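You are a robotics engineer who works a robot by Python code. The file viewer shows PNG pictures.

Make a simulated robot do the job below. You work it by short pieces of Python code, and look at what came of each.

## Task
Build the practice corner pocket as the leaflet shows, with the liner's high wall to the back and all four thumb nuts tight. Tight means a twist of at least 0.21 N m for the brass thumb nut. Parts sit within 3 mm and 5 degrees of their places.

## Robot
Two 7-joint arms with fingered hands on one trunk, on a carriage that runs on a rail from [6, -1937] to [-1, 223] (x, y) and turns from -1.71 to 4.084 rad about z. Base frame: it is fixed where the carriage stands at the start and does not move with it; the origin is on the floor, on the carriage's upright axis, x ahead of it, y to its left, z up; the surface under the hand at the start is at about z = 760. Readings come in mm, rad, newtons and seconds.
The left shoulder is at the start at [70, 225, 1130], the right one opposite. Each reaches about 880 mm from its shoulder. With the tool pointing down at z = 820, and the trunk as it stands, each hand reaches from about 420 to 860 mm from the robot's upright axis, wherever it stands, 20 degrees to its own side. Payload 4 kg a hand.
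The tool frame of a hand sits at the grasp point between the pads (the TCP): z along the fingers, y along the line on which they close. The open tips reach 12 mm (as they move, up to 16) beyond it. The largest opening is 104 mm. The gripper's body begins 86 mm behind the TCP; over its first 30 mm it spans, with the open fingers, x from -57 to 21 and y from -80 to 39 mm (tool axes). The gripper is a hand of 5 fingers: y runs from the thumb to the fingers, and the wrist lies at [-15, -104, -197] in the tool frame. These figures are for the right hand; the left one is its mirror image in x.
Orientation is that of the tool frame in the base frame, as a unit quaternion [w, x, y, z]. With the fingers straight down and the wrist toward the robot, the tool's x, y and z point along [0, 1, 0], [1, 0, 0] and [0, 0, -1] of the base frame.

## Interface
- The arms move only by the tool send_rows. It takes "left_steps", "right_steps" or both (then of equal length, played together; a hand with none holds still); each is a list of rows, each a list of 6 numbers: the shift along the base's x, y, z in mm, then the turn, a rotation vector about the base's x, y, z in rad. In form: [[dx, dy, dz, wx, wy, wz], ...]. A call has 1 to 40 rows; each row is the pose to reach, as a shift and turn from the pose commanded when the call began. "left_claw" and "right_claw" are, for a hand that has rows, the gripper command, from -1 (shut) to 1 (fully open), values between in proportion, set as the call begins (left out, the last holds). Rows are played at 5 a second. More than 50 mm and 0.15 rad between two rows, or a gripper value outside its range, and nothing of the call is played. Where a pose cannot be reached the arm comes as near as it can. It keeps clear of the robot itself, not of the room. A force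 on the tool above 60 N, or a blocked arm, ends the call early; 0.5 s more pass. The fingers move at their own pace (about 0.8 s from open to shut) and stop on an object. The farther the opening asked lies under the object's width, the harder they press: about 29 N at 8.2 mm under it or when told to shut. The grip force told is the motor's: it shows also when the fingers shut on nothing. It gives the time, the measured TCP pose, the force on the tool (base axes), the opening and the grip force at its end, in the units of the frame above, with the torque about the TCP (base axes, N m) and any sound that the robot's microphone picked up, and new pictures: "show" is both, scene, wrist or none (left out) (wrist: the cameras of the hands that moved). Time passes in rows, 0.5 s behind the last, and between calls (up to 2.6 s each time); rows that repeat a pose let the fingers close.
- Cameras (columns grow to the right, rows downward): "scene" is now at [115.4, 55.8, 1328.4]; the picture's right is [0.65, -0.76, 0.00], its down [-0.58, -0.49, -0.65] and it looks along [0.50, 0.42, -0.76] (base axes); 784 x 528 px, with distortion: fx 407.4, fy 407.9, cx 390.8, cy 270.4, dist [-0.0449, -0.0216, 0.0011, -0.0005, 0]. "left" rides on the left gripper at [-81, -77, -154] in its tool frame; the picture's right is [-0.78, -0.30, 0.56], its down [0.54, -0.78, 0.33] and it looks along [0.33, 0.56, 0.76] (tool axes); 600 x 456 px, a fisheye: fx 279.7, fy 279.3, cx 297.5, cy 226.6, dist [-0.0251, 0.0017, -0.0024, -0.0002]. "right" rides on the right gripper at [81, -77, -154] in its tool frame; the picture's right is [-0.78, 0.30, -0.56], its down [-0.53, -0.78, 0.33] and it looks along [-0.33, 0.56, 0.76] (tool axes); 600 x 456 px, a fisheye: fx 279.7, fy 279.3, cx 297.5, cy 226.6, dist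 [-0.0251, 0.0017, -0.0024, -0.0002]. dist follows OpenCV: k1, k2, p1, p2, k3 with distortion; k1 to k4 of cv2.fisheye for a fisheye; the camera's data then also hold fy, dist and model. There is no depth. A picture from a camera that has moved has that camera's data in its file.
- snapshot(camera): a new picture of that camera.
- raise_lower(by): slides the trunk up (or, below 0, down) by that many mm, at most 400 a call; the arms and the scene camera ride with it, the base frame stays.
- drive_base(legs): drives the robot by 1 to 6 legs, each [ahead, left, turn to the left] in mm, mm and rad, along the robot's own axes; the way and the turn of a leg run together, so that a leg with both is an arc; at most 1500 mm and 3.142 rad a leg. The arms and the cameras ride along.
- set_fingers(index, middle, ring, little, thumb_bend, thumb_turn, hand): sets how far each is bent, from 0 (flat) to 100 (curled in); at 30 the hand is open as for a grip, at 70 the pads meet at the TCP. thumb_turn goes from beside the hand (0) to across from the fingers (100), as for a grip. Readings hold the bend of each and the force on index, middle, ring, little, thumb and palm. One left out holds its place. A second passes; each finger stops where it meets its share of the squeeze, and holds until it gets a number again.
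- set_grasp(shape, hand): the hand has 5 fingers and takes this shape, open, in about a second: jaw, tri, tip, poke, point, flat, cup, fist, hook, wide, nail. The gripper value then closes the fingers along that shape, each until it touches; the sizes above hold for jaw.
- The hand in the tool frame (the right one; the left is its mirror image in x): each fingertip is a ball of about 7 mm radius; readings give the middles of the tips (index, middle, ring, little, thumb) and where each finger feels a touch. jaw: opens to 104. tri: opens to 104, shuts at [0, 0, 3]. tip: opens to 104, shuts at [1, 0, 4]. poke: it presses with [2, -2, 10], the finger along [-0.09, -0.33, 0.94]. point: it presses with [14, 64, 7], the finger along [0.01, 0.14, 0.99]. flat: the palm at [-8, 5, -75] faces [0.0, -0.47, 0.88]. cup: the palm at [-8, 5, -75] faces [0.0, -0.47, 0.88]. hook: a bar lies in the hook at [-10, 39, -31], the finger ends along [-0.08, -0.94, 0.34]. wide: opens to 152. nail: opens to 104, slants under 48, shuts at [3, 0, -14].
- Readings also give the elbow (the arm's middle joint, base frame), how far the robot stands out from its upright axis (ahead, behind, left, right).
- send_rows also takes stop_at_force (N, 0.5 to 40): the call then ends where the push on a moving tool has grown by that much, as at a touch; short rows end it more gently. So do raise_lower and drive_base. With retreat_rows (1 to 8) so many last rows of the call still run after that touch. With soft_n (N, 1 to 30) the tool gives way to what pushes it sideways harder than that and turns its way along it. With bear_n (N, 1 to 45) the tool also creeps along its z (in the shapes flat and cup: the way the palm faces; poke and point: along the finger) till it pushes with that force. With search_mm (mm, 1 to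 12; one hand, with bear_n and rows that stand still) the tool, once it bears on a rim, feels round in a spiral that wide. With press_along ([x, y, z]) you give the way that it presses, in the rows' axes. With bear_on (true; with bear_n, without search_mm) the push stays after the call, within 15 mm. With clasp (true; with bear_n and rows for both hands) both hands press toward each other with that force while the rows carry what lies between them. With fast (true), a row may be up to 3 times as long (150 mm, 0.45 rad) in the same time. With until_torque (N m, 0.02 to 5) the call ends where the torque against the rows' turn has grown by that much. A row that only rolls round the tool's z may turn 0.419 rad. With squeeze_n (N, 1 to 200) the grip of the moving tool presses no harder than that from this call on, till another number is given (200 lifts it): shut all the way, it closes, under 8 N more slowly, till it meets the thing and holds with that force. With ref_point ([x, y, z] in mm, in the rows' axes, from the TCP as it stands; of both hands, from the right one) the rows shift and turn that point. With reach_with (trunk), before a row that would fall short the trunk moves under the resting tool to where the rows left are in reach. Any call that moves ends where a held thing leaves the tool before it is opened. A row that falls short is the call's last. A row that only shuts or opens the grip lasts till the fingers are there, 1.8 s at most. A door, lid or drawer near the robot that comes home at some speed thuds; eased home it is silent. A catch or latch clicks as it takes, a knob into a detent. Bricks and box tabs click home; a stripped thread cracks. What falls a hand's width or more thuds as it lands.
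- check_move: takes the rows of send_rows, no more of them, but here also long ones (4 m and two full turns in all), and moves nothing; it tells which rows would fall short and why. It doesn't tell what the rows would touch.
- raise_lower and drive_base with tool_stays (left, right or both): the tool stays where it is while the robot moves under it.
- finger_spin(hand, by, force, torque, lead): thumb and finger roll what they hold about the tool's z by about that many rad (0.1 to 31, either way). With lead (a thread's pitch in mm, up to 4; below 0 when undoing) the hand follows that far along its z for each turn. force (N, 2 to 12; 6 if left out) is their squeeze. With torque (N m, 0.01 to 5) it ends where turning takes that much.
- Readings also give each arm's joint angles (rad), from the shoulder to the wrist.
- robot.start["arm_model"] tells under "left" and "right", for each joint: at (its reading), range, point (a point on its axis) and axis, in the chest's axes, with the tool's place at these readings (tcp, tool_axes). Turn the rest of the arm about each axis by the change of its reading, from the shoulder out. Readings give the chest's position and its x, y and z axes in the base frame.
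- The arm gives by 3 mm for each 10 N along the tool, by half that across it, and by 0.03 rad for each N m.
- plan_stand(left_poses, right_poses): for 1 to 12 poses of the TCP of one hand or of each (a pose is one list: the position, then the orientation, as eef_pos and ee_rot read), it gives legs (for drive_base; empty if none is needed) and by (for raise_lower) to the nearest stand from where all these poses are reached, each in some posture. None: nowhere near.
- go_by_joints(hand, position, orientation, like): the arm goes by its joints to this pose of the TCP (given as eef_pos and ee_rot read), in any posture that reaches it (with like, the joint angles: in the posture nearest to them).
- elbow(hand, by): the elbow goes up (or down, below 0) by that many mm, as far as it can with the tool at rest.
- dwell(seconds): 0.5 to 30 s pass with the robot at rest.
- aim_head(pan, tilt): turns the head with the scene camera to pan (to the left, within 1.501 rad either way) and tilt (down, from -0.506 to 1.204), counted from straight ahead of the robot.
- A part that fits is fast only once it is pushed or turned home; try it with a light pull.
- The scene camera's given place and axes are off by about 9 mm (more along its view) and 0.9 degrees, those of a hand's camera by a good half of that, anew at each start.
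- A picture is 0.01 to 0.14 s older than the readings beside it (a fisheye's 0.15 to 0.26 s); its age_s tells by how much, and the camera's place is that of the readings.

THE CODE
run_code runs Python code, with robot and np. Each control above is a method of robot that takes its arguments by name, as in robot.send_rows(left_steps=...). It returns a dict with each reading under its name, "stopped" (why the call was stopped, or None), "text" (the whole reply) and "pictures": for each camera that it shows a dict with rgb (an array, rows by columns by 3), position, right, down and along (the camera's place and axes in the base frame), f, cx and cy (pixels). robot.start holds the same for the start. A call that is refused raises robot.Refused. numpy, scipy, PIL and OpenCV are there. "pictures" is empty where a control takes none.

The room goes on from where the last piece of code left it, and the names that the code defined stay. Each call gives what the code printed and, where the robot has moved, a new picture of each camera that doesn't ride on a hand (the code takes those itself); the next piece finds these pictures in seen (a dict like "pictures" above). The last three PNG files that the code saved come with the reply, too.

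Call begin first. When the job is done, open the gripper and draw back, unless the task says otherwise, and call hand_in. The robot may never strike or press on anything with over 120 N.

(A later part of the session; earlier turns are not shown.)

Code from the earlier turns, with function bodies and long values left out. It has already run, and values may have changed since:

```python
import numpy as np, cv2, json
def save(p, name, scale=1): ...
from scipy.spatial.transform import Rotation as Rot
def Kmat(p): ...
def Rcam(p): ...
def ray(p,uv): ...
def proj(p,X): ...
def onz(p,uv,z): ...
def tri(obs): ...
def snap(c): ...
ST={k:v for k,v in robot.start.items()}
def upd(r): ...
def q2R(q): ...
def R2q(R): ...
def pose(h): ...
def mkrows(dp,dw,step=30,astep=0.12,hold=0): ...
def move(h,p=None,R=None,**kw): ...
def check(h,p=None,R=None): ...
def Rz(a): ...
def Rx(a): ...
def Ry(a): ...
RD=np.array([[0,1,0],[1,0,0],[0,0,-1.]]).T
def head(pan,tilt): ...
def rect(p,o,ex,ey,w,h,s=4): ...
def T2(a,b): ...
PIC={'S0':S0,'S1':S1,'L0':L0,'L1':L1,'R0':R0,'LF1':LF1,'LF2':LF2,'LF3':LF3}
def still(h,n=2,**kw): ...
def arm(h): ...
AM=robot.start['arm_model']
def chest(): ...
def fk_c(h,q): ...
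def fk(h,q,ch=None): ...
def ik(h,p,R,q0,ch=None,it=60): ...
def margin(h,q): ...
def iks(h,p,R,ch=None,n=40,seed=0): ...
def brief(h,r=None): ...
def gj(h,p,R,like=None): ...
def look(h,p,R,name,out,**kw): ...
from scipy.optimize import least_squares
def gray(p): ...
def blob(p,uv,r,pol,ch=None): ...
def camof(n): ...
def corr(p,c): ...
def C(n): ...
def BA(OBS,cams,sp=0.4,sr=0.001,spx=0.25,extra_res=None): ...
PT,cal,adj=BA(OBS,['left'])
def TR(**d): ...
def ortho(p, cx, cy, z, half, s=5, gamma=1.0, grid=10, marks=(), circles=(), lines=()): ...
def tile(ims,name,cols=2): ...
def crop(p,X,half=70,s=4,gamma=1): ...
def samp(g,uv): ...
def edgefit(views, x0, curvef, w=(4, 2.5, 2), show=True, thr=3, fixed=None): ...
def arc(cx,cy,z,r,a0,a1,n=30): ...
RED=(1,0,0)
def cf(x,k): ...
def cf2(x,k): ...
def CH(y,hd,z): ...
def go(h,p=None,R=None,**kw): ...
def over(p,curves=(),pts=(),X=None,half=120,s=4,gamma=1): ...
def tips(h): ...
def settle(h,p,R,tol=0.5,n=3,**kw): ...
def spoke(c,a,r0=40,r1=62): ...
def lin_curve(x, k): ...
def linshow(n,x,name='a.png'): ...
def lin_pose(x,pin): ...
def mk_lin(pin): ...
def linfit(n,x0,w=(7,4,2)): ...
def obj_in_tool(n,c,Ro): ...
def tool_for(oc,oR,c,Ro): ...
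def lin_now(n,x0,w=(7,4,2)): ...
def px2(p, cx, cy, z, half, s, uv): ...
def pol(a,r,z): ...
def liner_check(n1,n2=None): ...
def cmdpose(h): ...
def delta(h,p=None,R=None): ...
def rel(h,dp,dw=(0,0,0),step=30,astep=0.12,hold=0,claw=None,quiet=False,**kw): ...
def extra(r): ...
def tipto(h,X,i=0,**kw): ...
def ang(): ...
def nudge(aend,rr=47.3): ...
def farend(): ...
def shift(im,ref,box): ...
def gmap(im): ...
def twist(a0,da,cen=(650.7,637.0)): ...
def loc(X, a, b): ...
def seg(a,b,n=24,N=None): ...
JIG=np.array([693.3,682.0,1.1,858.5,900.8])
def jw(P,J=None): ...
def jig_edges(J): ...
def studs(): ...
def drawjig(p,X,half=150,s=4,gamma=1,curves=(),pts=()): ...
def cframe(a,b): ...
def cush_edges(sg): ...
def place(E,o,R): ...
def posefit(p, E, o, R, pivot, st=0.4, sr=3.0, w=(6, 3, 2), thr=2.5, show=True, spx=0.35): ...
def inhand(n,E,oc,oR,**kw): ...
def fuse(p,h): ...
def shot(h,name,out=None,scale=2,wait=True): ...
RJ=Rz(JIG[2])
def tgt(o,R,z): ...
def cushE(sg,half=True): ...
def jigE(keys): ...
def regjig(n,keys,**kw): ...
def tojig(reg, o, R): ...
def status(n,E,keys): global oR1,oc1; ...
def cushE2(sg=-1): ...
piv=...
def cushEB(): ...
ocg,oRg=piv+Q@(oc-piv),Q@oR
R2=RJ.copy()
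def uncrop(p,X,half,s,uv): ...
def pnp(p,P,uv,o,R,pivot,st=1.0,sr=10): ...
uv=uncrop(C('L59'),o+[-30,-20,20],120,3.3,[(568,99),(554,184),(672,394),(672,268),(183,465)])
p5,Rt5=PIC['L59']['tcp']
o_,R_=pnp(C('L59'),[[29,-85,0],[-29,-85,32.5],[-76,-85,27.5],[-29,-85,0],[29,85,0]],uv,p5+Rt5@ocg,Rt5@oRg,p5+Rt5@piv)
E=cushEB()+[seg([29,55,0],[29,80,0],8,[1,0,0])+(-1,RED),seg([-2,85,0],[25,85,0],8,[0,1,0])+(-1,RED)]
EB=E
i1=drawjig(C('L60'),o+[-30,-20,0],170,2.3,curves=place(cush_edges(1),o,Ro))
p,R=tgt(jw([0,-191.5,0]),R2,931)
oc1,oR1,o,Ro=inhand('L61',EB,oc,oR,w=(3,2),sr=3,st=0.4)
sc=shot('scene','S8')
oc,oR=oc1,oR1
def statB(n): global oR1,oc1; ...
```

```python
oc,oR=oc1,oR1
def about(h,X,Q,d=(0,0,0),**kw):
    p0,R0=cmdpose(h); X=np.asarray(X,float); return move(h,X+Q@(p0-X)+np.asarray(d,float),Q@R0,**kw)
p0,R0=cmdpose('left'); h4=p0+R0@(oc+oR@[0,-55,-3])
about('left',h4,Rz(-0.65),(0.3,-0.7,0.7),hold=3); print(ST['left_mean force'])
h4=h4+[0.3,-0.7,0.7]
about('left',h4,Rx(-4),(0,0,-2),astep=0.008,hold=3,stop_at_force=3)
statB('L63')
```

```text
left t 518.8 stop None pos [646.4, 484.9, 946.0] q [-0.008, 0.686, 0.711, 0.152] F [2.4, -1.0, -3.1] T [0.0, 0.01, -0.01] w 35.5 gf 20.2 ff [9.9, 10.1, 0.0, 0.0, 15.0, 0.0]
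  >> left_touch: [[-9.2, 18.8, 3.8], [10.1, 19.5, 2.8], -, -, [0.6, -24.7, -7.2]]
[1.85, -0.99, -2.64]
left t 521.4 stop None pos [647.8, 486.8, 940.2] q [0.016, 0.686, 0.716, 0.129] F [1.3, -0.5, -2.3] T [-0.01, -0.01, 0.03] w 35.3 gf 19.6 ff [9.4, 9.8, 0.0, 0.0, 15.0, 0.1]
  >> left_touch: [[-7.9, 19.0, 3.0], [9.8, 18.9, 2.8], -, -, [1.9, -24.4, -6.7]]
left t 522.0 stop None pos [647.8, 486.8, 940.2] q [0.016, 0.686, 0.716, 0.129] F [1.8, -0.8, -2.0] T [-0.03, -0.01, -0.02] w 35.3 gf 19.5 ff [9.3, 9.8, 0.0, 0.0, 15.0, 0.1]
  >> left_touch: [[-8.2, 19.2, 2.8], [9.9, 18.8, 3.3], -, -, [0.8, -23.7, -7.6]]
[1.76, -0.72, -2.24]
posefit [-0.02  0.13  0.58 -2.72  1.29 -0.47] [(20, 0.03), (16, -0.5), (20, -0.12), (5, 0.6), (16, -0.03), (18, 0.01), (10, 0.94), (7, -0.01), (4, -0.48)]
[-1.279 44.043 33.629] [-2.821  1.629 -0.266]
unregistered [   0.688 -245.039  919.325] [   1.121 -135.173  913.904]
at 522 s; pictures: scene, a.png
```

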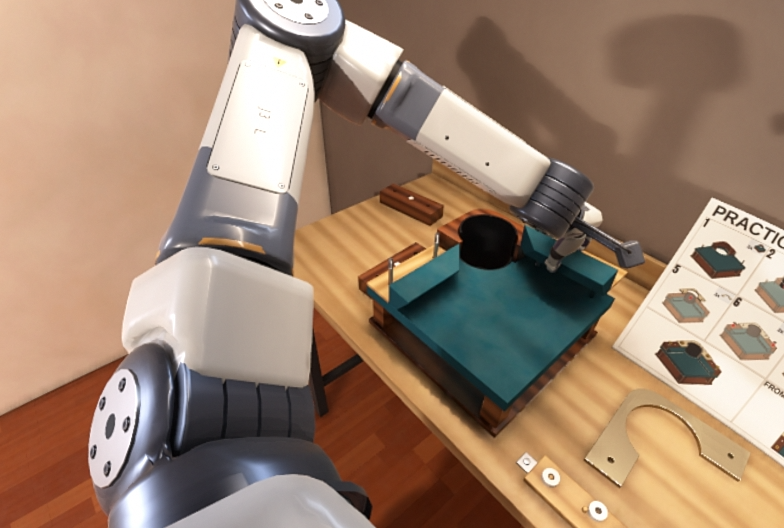

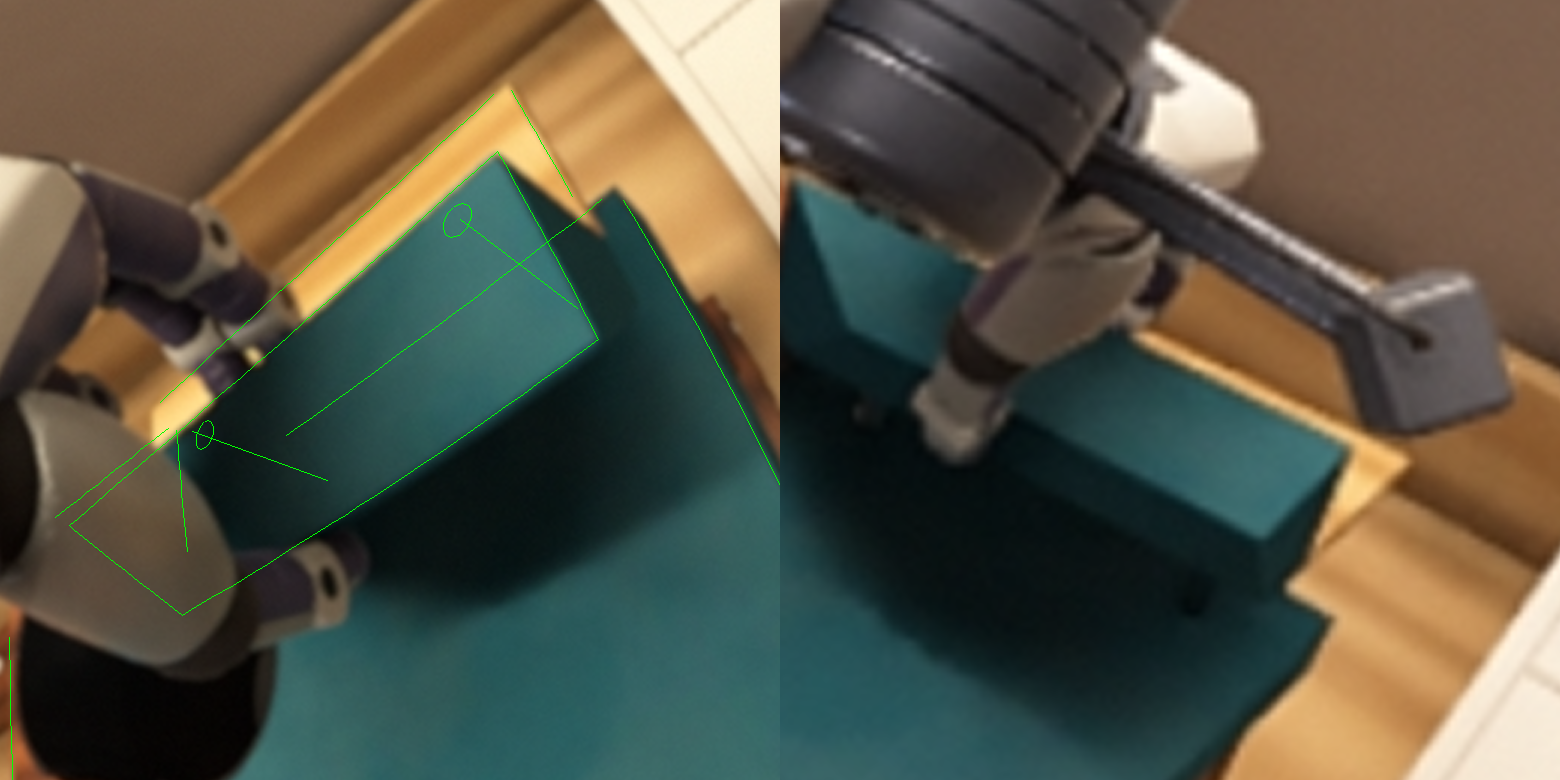

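```python
oc,oR=oc1,oR1
p0,R0=cmdpose('left'); h3=p0+R0@(oc+oR@[0,55,-3])
about('left',h3,Rx(3.0)@Ry(-1.2),(0.8,-1.0,0),astep=0.012,hold=3); print(ST['left_mean force'])
for i in range(4):
    if ST['left_mean force'][1]>0.6: break
    rel('left',[0,-0.7,0],hold=3,quiet=True); print(ST['left_eef_pos'],ST['left_mean force'])
r=rel('left',[0,0,-18],step=1.5,hold=3,stop_at_force=3.5)
statB('L64')
```

```text
left t 523.9 stop None pos [647.1, 483.8, 937.1] q [0.008, 0.685, 0.712, 0.154] F [1.5, 1.0, -2.0] T [0.01, 0.03, 0.0] w 35.2 gf 20.4 ff [9.1, 9.3, 0.0, 0.0, 14.9, 0.0]
  >> left_touch: [[-7.7, 18.5, 2.9], [9.7, 18.1, 3.2], -, -, [0.9, -24.0, -7.0]]
[0.85, 0.34, -2.31]
[647.3, 484.0, 936.9] [1.35, 1.0, -2.24]
left t 527.9 stop None pos [647.9, 482.9, 918.0] q [0.008, 0.685, 0.712, 0.154] F [1.4, 2.2, -2.6] T [0.06, -0.02, 0.04] w 35.7 gf 19.8 ff [10.1, 9.1, 0.0, 0.0, 15.3, 0.1]
  >> left_touch: [[-7.7, 18.1, 2.1], [8.4, 19.0, 2.7], -, -, [1.1, -23.7, -6.4]]
left t 528.5 stop None pos [647.9, 482.9, 918.0] q [0.008, 0.685, 0.712, 0.154] F [1.6, 1.5, -1.3] T [0.08, -0.05, 0.0] w 35.7 gf 19.9 ff [10.0, 9.1, 0.1, 0.0, 15.3, 0.1]
  >> left_touch: [[-7.9, 17.4, 1.9], [7.7, 19.1, 2.2], -, -, [2.6, -23.6, -7.1]]
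[1.45, 1.3, -1.84]
posefit [ 0.66 -0.02 -1.47  2.23 -1.59  0.  ] [(18, -1.0), (13, -0.22), (19, 0.92), (5, -0.7), (16, -0.07), (18, 0.4), (6, 1.17), (7, 1.07), (6, -0.08)]
[-0.598 45.257 33.887] [ 2.131 -1.432 -0.345]
unregistered [   2.299 -246.948  893.94 ] [   2.909 -137.026  898.039]
at 529 s; pictures: scene, a.png
```

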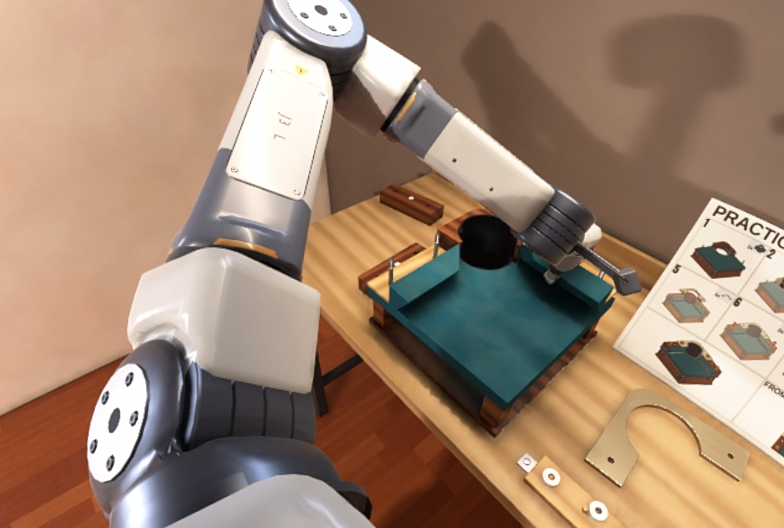

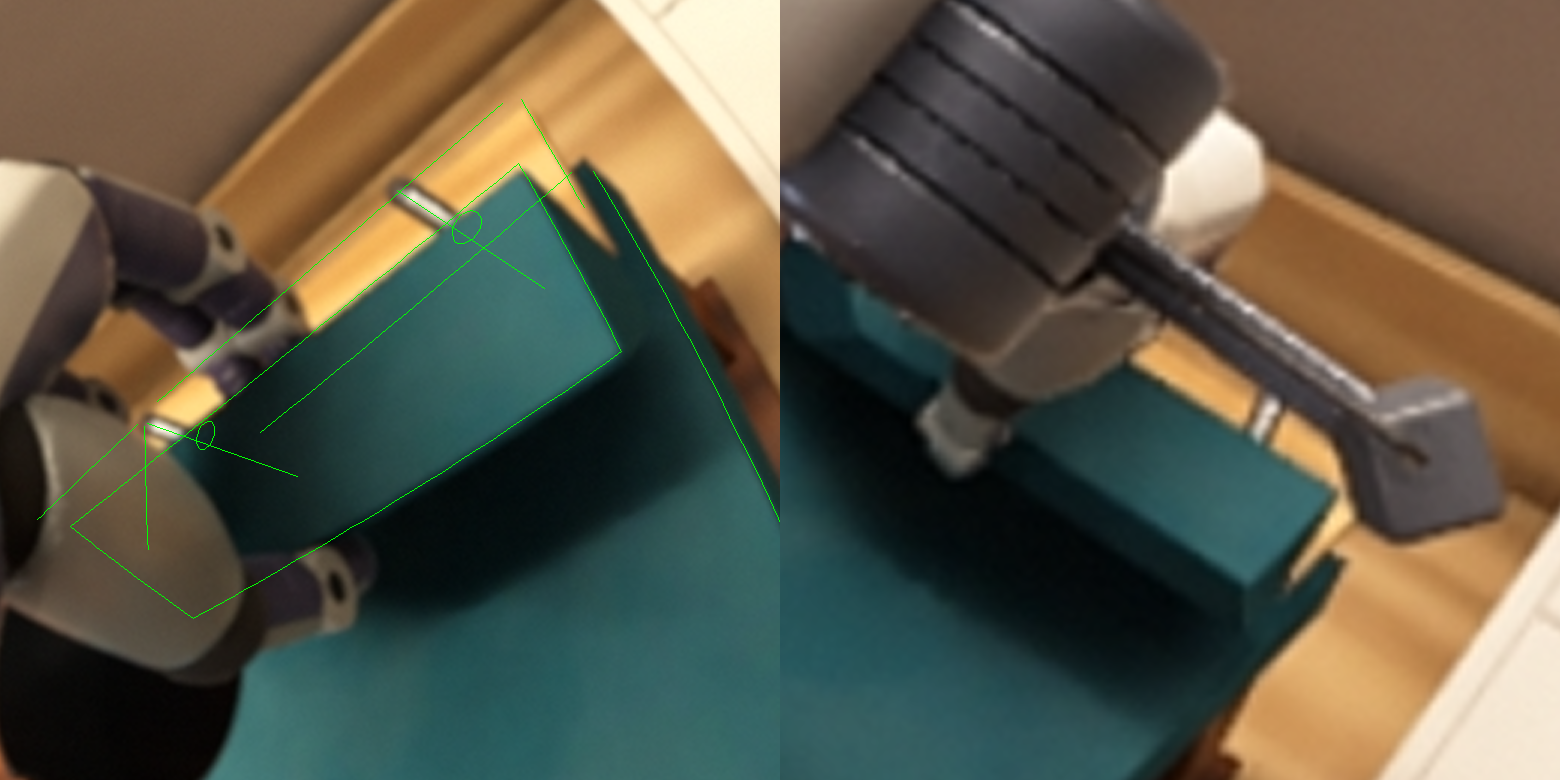

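```python
r=rel('left',[0.5,0.8,-38],step=2.5,hold=3,stop_at_force=6); print(ST.get('left_mean force'))
if ST['left_eef_pos'][2]<891:
    still('left',4,left_claw=0.2); brief('left')
    rel('left',[0,0,100],step=10,stop_at_force=4)
    go('left',[640,570,1020],Rz(10)@RD,astep=0.1,hold=2)
    shot('left','L65')
    drawjig(C('L65'),[660,510,880],150,4,curves=place(cush_edges(1),jw([0,-191,864.3]),R2)).save('a.png')
else: statB('L65')
```

```text
left t 532.3 stop stopped in row 16 (left hand): the force on the tool changed by as much as was asked; the commanded pose now lies on the row's line, as far along as the tool got pos [648.9, 484.9, 888.1] q [0.009, 0.685, 0.712, 0.154] F [0.8, 0.2, -0.7] T [0.0, -0.1, -0.02] w 34.8 gf 20.4 ff [10.2, 9.2, 0.1, 0.0, 16.6, 0.0]
  >> left_touch: [[-7.9, 18.3, 2.3], [7.7, 17.6, 2.3], -, -, [0.8, -24.2, -6.1]] | stopped in row 16 (left hand): the force on the tool changed by as much as was asked; the commanded pose now lies on the row's line, as far along as the tool got
[1.45, 1.3, -1.84]
left t 534.1 stop None pos [646.9, 484.5, 887.4] q [0.006, 0.686, 0.711, 0.154] F [0.1, 0.4, -0.7] T [-0.02, 0.02, 0.04] w 62.1 gf 0.1 ff [0.0, 0.0, 0.1, 0.0, 0.0, 0.1]
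left t 538.6 stop None pos [647.4, 485.3, 988.6] q [0.006, 0.685, 0.712, 0.154] F [-1.2, 0.1, 0.3] T [0.01, 0.05, -0.01] w 62.1 gf 0.2 ff [0.1, 0.1, 0.0, 0.0, 0.0, 0.1]
left t 540.0 stop None pos [638.3, 568.7, 1020.9] q [-0.002, 0.644, 0.765, -0.002] F [0.1, 0.6, 0.5] T [-0.01, 0.02, 0.0] w 62.1 gf 0.0 ff [0.0, 0.0, 0.0, 0.0, 0.0, 0.1]
  elbow [248.9, 707.0, 1265.6] q [-0.515, 2.073, 0.452, 1.73, 1.491, -0.937, 0.894] chest [0.2, 220.3, 1126.5]
at 541 s; pictures: scene, a.png
```

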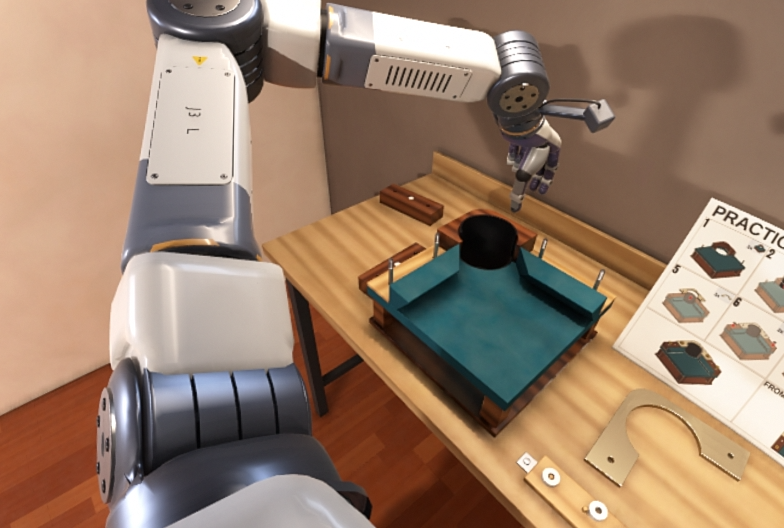

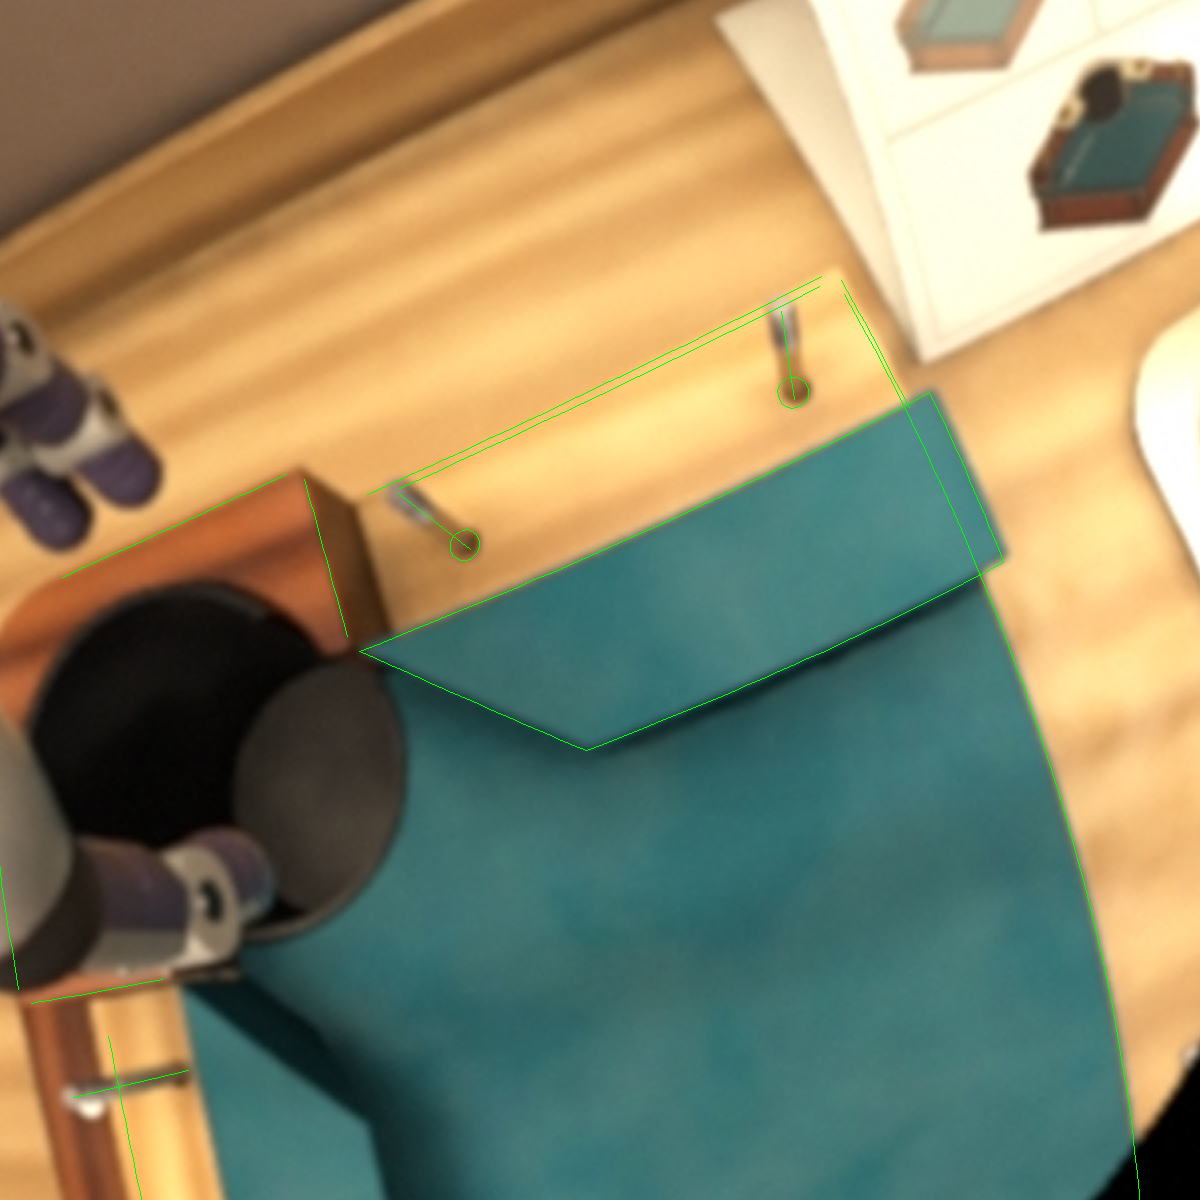

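```python
def rframe(a,b):
    o=(PT[a]+PT[b])/2; u=PT[a]-PT[b]; u[2]=0; u/=np.linalg.norm(u); v=np.array([u[1],-u[0],0]); o[2]=795.8
    return o,np.stack([v,u,[0,0,1]],1)
oRA,RRA=rframe('rA2','rA1'); oRB,RRB=rframe('rB1','rB2')
def rail_edges(H=35.8):
    c=[[29,85],[29,-85],[-29,-85],[-29,85]]; E={}
    for i in range(4):
        a,b=c[i],c[(i+1)%4]; E['t%d'%i]=seg(a+[0],b+[0],20,[0,0,1]); E['b%d'%i]=seg(a+[-H],b+[-H],20,[0,0,1]); E['v%d'%i]=seg(a+[0],a+[-H],5,[0,0,1])
    E['h1']=arc(0,55,0,4.7,0,360,24); E['h2']=arc(0,-55,0,4.7,0,360,24); E['d']=arc(0,0,0,6.5,0,360,24)
    return E
print(oRA,RRA[:,1],oRB,RRB[:,1])
tile([over(C('L9'),place(rail_edges(),oRA,RRA),X=oRA,half=95,s=4),over(C('L8'),place(rail_edges(),oRA,RRA),X=oRA,half=95,s=4),over(C('L43'),place(rail_edges(),oRB,RRB),X=oRB,half=85,s=4.5),crop(C('L43'),oRB,85,4.5)],'a.png')
```

```text
[543.51 770.41 795.8 ] [0.998 0.064 0.   ] [744.153 952.06  795.8  ] [-0.171  0.985  0.   ]
at 541 s; pictures: a.png
```

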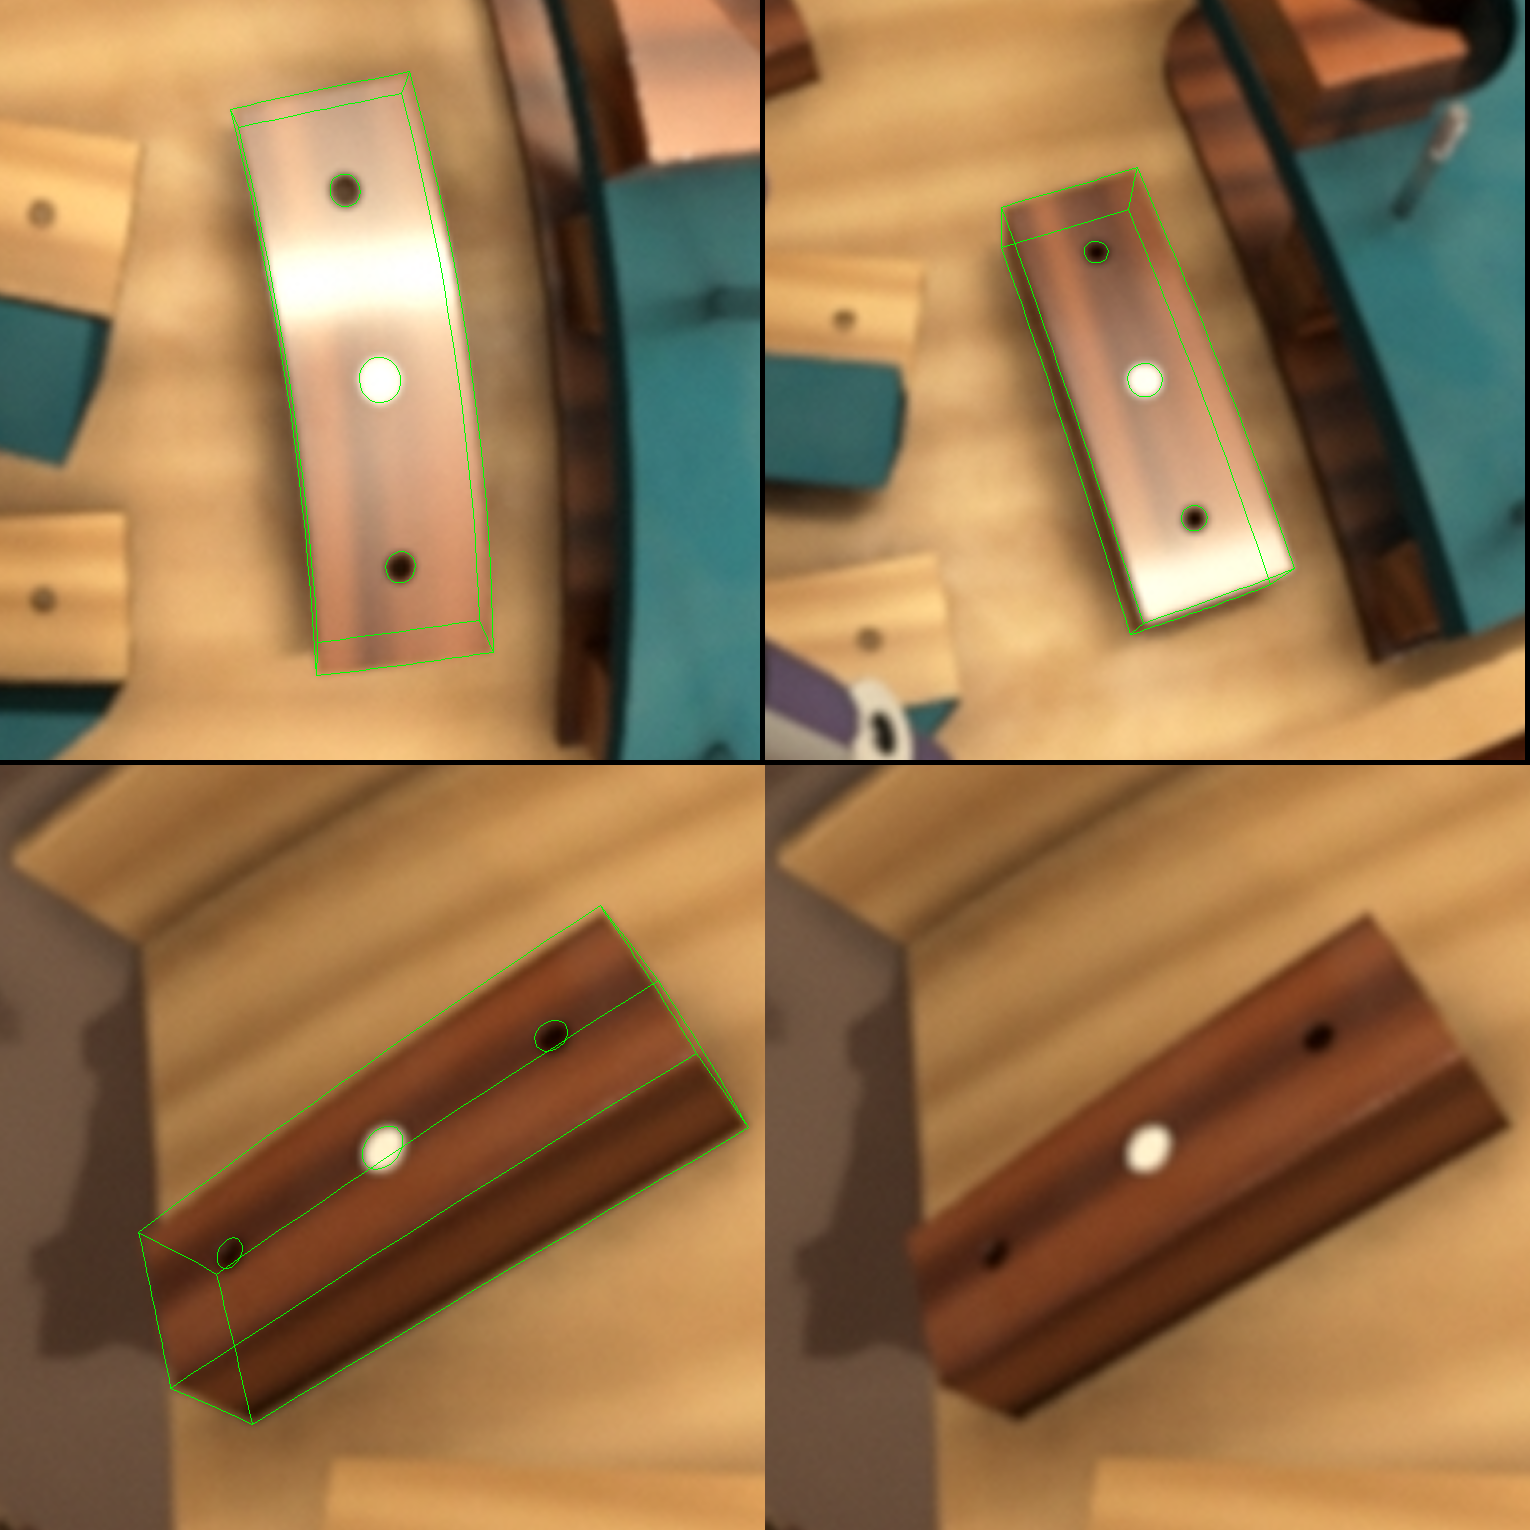

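```python
print(brief('left'))
p=shot('scene','S9','s9.png')
```

```text
left t 540.6 stop None pos [638.2, 569.0, 1020.8] q [-0.002, 0.644, 0.765, -0.001] F [-0.3, -0.2, 0.6] T [0.01, 0.0, 0.01] w 62.1 gf 0.0 ff [0.0, 0.1, 0.0, 0.0, 0.0, 0.1]
None
at 541 s; pictures: s9.png
```

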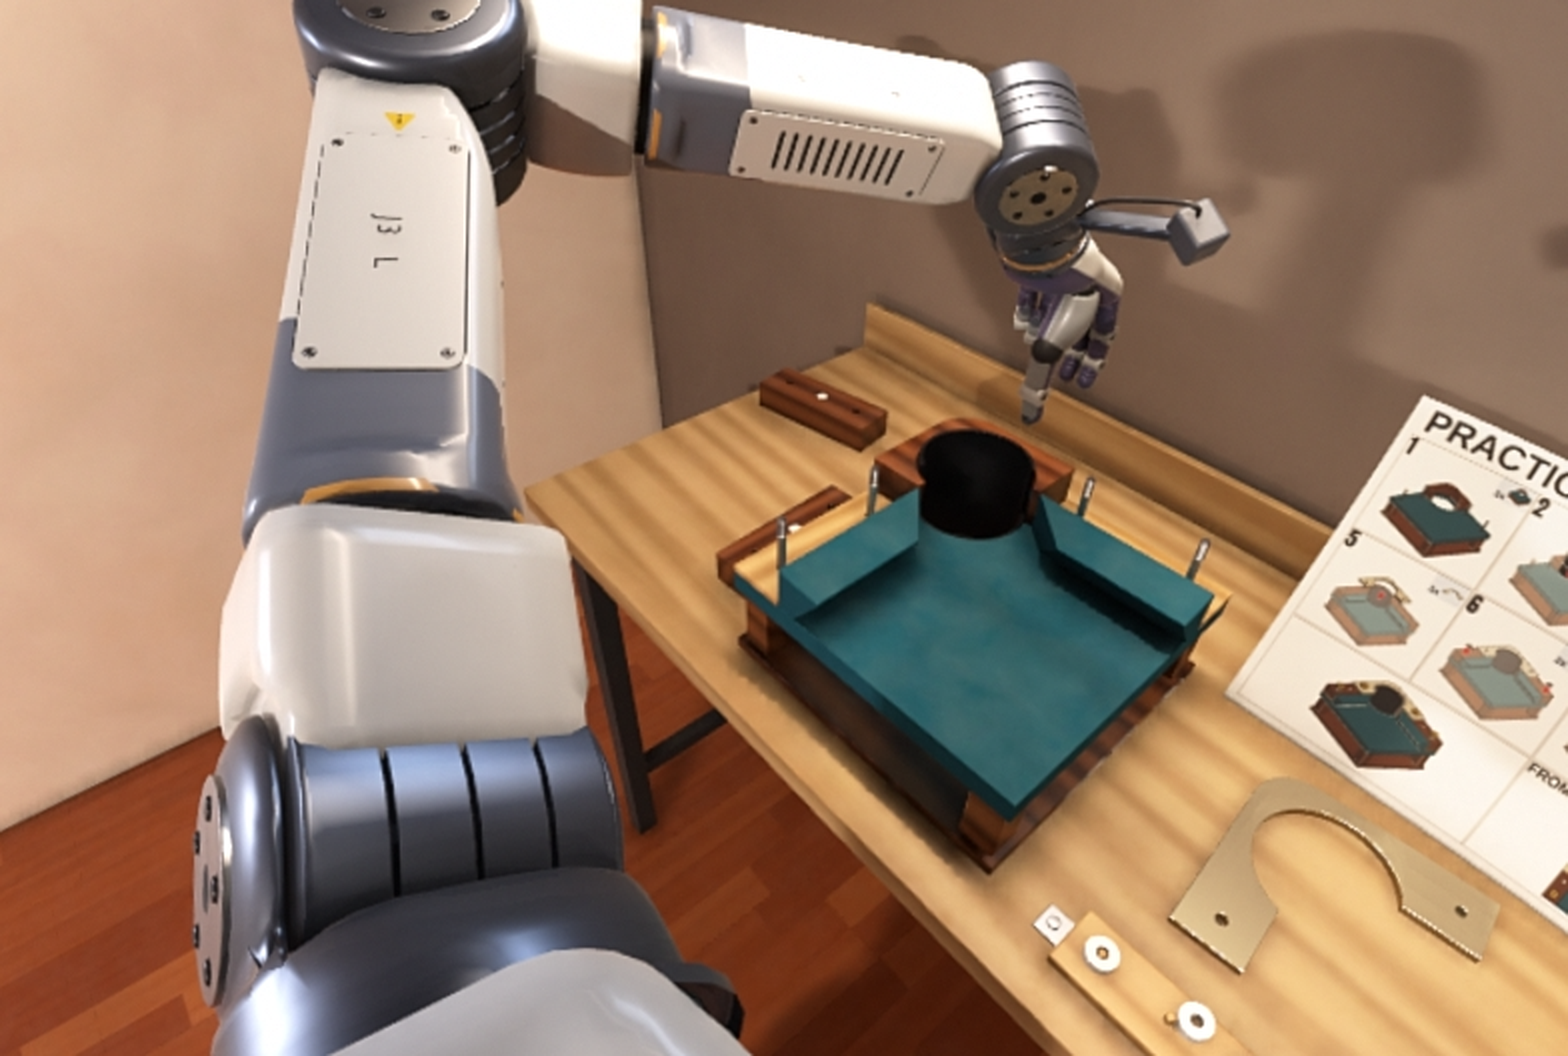

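```python
print(np.round(AM['left']['range'],2))
RgA=Rx(-10)@Rz(93.7)@RD
print(RgA.round(2))
for nm,pp,RR in [('grip',[543.5,773,782],RgA),('place',jw(np.array([-191,0,930.])),Rx(-10)@Rz(91.1)@RD)]:
    s=iks('left',np.array(pp,float),RR)
    print(nm,[(round(m,2),q.round(2).tolist(),np.round(e).tolist()) for m,q,e in s[:4]])
print(check('left',np.array([543.5,790,1000.]),RgA))
```

```text
[[-1.15  2.97]
 [-0.4   2.57]
 [-2.57  2.57]
 [ 0.03  2.51]
 [-2.86  2.86]
 [-2.01  2.01]
 [-3.    3.  ]]
[[-1.   -0.06  0.  ]
 [-0.06  0.98 -0.17]
 [ 0.01 -0.17 -0.98]]
grip [(np.float64(0.66), [1.51, 1.37, -1.9, 1.42, -1.99, 1.35, -1.17], [241.0, 744.0, 1115.0]), (np.float64(0.58), [1.09, 1.38, -1.39, 1.42, 1.07, -1.43, 1.94], [232.0, 746.0, 1090.0]), (np.float64(0.53), [0.85, 1.36, -1.09, 1.42, 1.01, -1.48, 1.91], [228.0, 745.0, 1075.0]), (np.float64(0.5), [0.86, 0.1, 1.1, 1.42, -1.0, -1.48, 0.55], [370.0, 442.0, 913.0])]
place [(np.float64(0.41), [-0.36, 1.84, 0.21, 1.87, 1.37, -1.6, 2.14], [207.0, 746.0, 1210.0]), (np.float64(0.38), [-0.32, 2.18, -0.1, 1.87, 1.62, -1.24, 2.17], [227.0, 695.0, 1305.0]), (np.float64(0.32), [-0.47, 1.76, 0.39, 1.87, -1.83, 1.69, -1.02], [205.0, 753.0, 1181.0]), (np.float64(0.24), [1.02, -0.11, 0.93, 1.87, -1.25, -1.76, 0.26], [393.0, 366.0, 958.0])]
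every row is in reach
left fingertips at the last pose, as now bent (base frame): [[549.0, 827.0, 989.0], [532.0, 826.0, 989.0], [518.0, 791.0, 1055.0], [507.0, 791.0, 1063.0], [545.0, 751.0, 1003.0]]
{'stopped': None, 'text': 'every row is in reach\nleft fingertips at the last pose, as now bent (base frame): [[549.0, 827.0, 989.0], [532.0, 826.0, 989.0], [518.0, 791.0, 1055.0], [507.0, 791.0, 1063.0], [545.0, 751.0, 1003.0]]', 'every row is in reach': '', 'left fingertips at the last pose, as now bent (base frame)': [[549.0, 827.0, 989.0], [532.0, 826.0, 989.0], [518.0, 791.0, 1055.0], [507.0, 791.0, 1063.0], [545.0, 751.0, 1003.0]], 'pictures': {}}
at 541 s; pictures: scene
```

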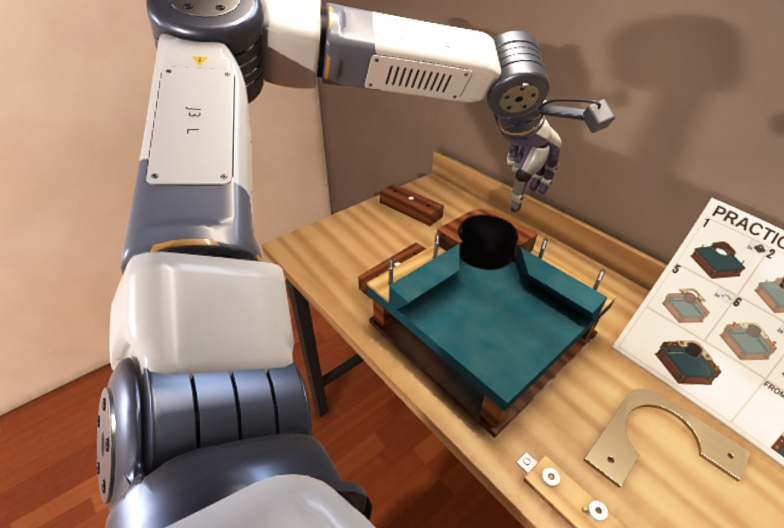

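```python
go('left',np.array([543.5,790,1000.]),RgA,claw=0.42,hold=1)
go('left',np.array([543.5,785,880.]),RgA,hold=2)
p=shot('left','L66','a.png')
E=rail_edges()
im=over(C('L66'),[place(e[0] if isinstance(e,tuple) else e,oRA,RRA) if False else (e[0]@RRA.T+oRA) for e in E.values()],X=oRA,half=150,s=4); im.save('b.png')
print(RRA.round(3))
```

```text
left t 543.8 stop None pos [542.1, 789.5, 1000.2] q [-0.004, -0.034, 0.996, -0.088] F [-0.8, -0.1, -0.1] T [-0.02, 0.0, -0.01] w 72.1 gf 0.0 ff [0.1, 0.0, 0.0, 0.1, 0.0, 0.0]
  elbow [216.8, 732.3, 1245.5] q [-0.347, 1.963, 0.182, 1.428, 1.504, -1.545, 1.765] chest [0.1, 220.7, 1126.5]
left t 545.5 stop None pos [544.3, 785.7, 879.1] q [-0.004, -0.033, 0.996, -0.088] F [0.7, 0.8, 0.1] T [0.0, 0.0, -0.01] w 72.1 gf 0.0 ff [0.1, 0.0, 0.1, 0.1, 0.0, 0.1]
  elbow [240.8, 732.4, 1210.8] q [-0.625, 1.918, 0.197, 1.463, 1.449, -1.306, 1.911] chest [-0.2, 220.8, 1126.5]
[[ 0.064  0.998  0.   ]
 [-0.998  0.064  0.   ]
 [ 0.     0.     1.   ]]
at 546 s; pictures: scene, a.png, b.png
```

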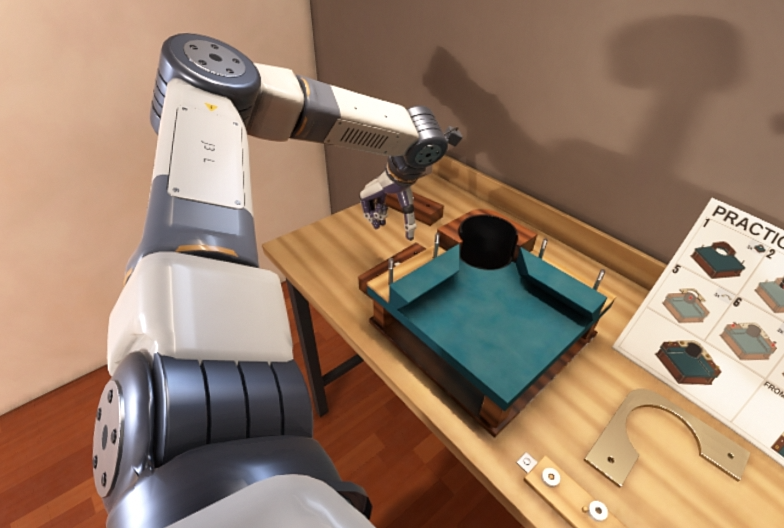

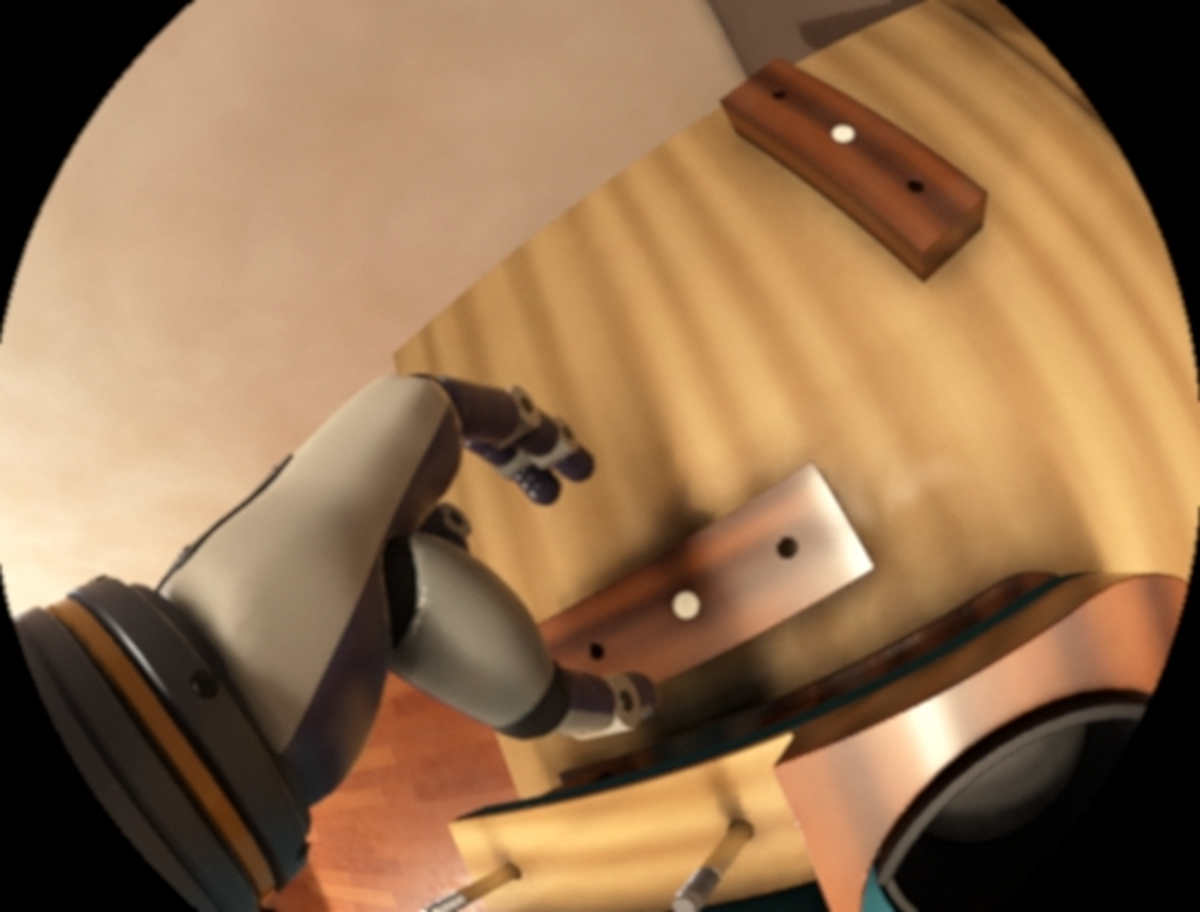

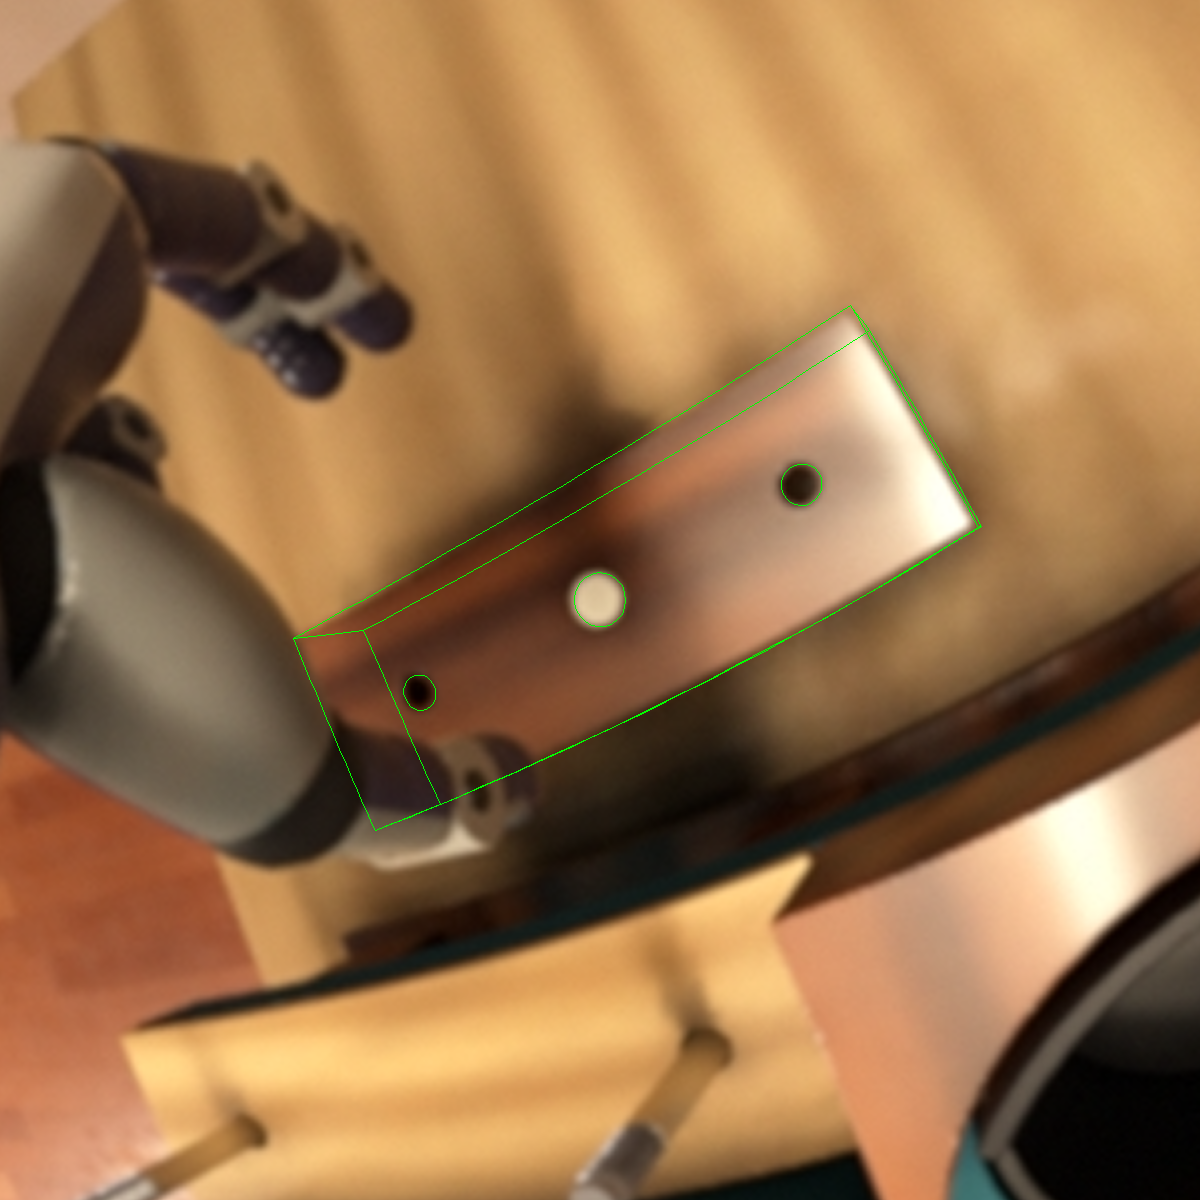

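```python
go('left',np.array([543.5,772,815.]),RgA,hold=1,step=20)
r=go('left',np.array([543.5,772,784.]),RgA,hold=2,step=5,stop_at_force=2.5)
tips('left')
p=shot('left','L67','a.png')
```

```text
left t 547.5 stop None pos [543.5, 773.0, 815.3] q [-0.004, -0.033, 0.996, -0.088] F [-0.8, 0.5, -1.2] T [-0.02, 0.0, 0.04] w 72.1 gf 0.0 ff [0.0, 0.0, 0.0, 0.0, 0.0, 0.0]
  elbow [267.4, 725.1, 1198.7] q [-0.857, 1.96, 0.246, 1.459, 1.452, -1.154, 2.025] chest [-0.1, 220.8, 1126.5]
left t 549.4 stop None pos [542.2, 770.5, 783.8] q [-0.004, -0.033, 0.996, -0.088] F [-0.5, -0.1, 0.8] T [0.0, 0.0, 0.02] w 72.1 gf 0.0 ff [0.1, 0.0, 0.1, 0.1, 0.1, 0.0]
  elbow [279.0, 719.0, 1188.4] q [-0.976, 1.986, 0.271, 1.431, 1.461, -1.075, 2.059] chest [0.2, 220.9, 1125.9]
at 550 s; pictures: scene, a.png
```

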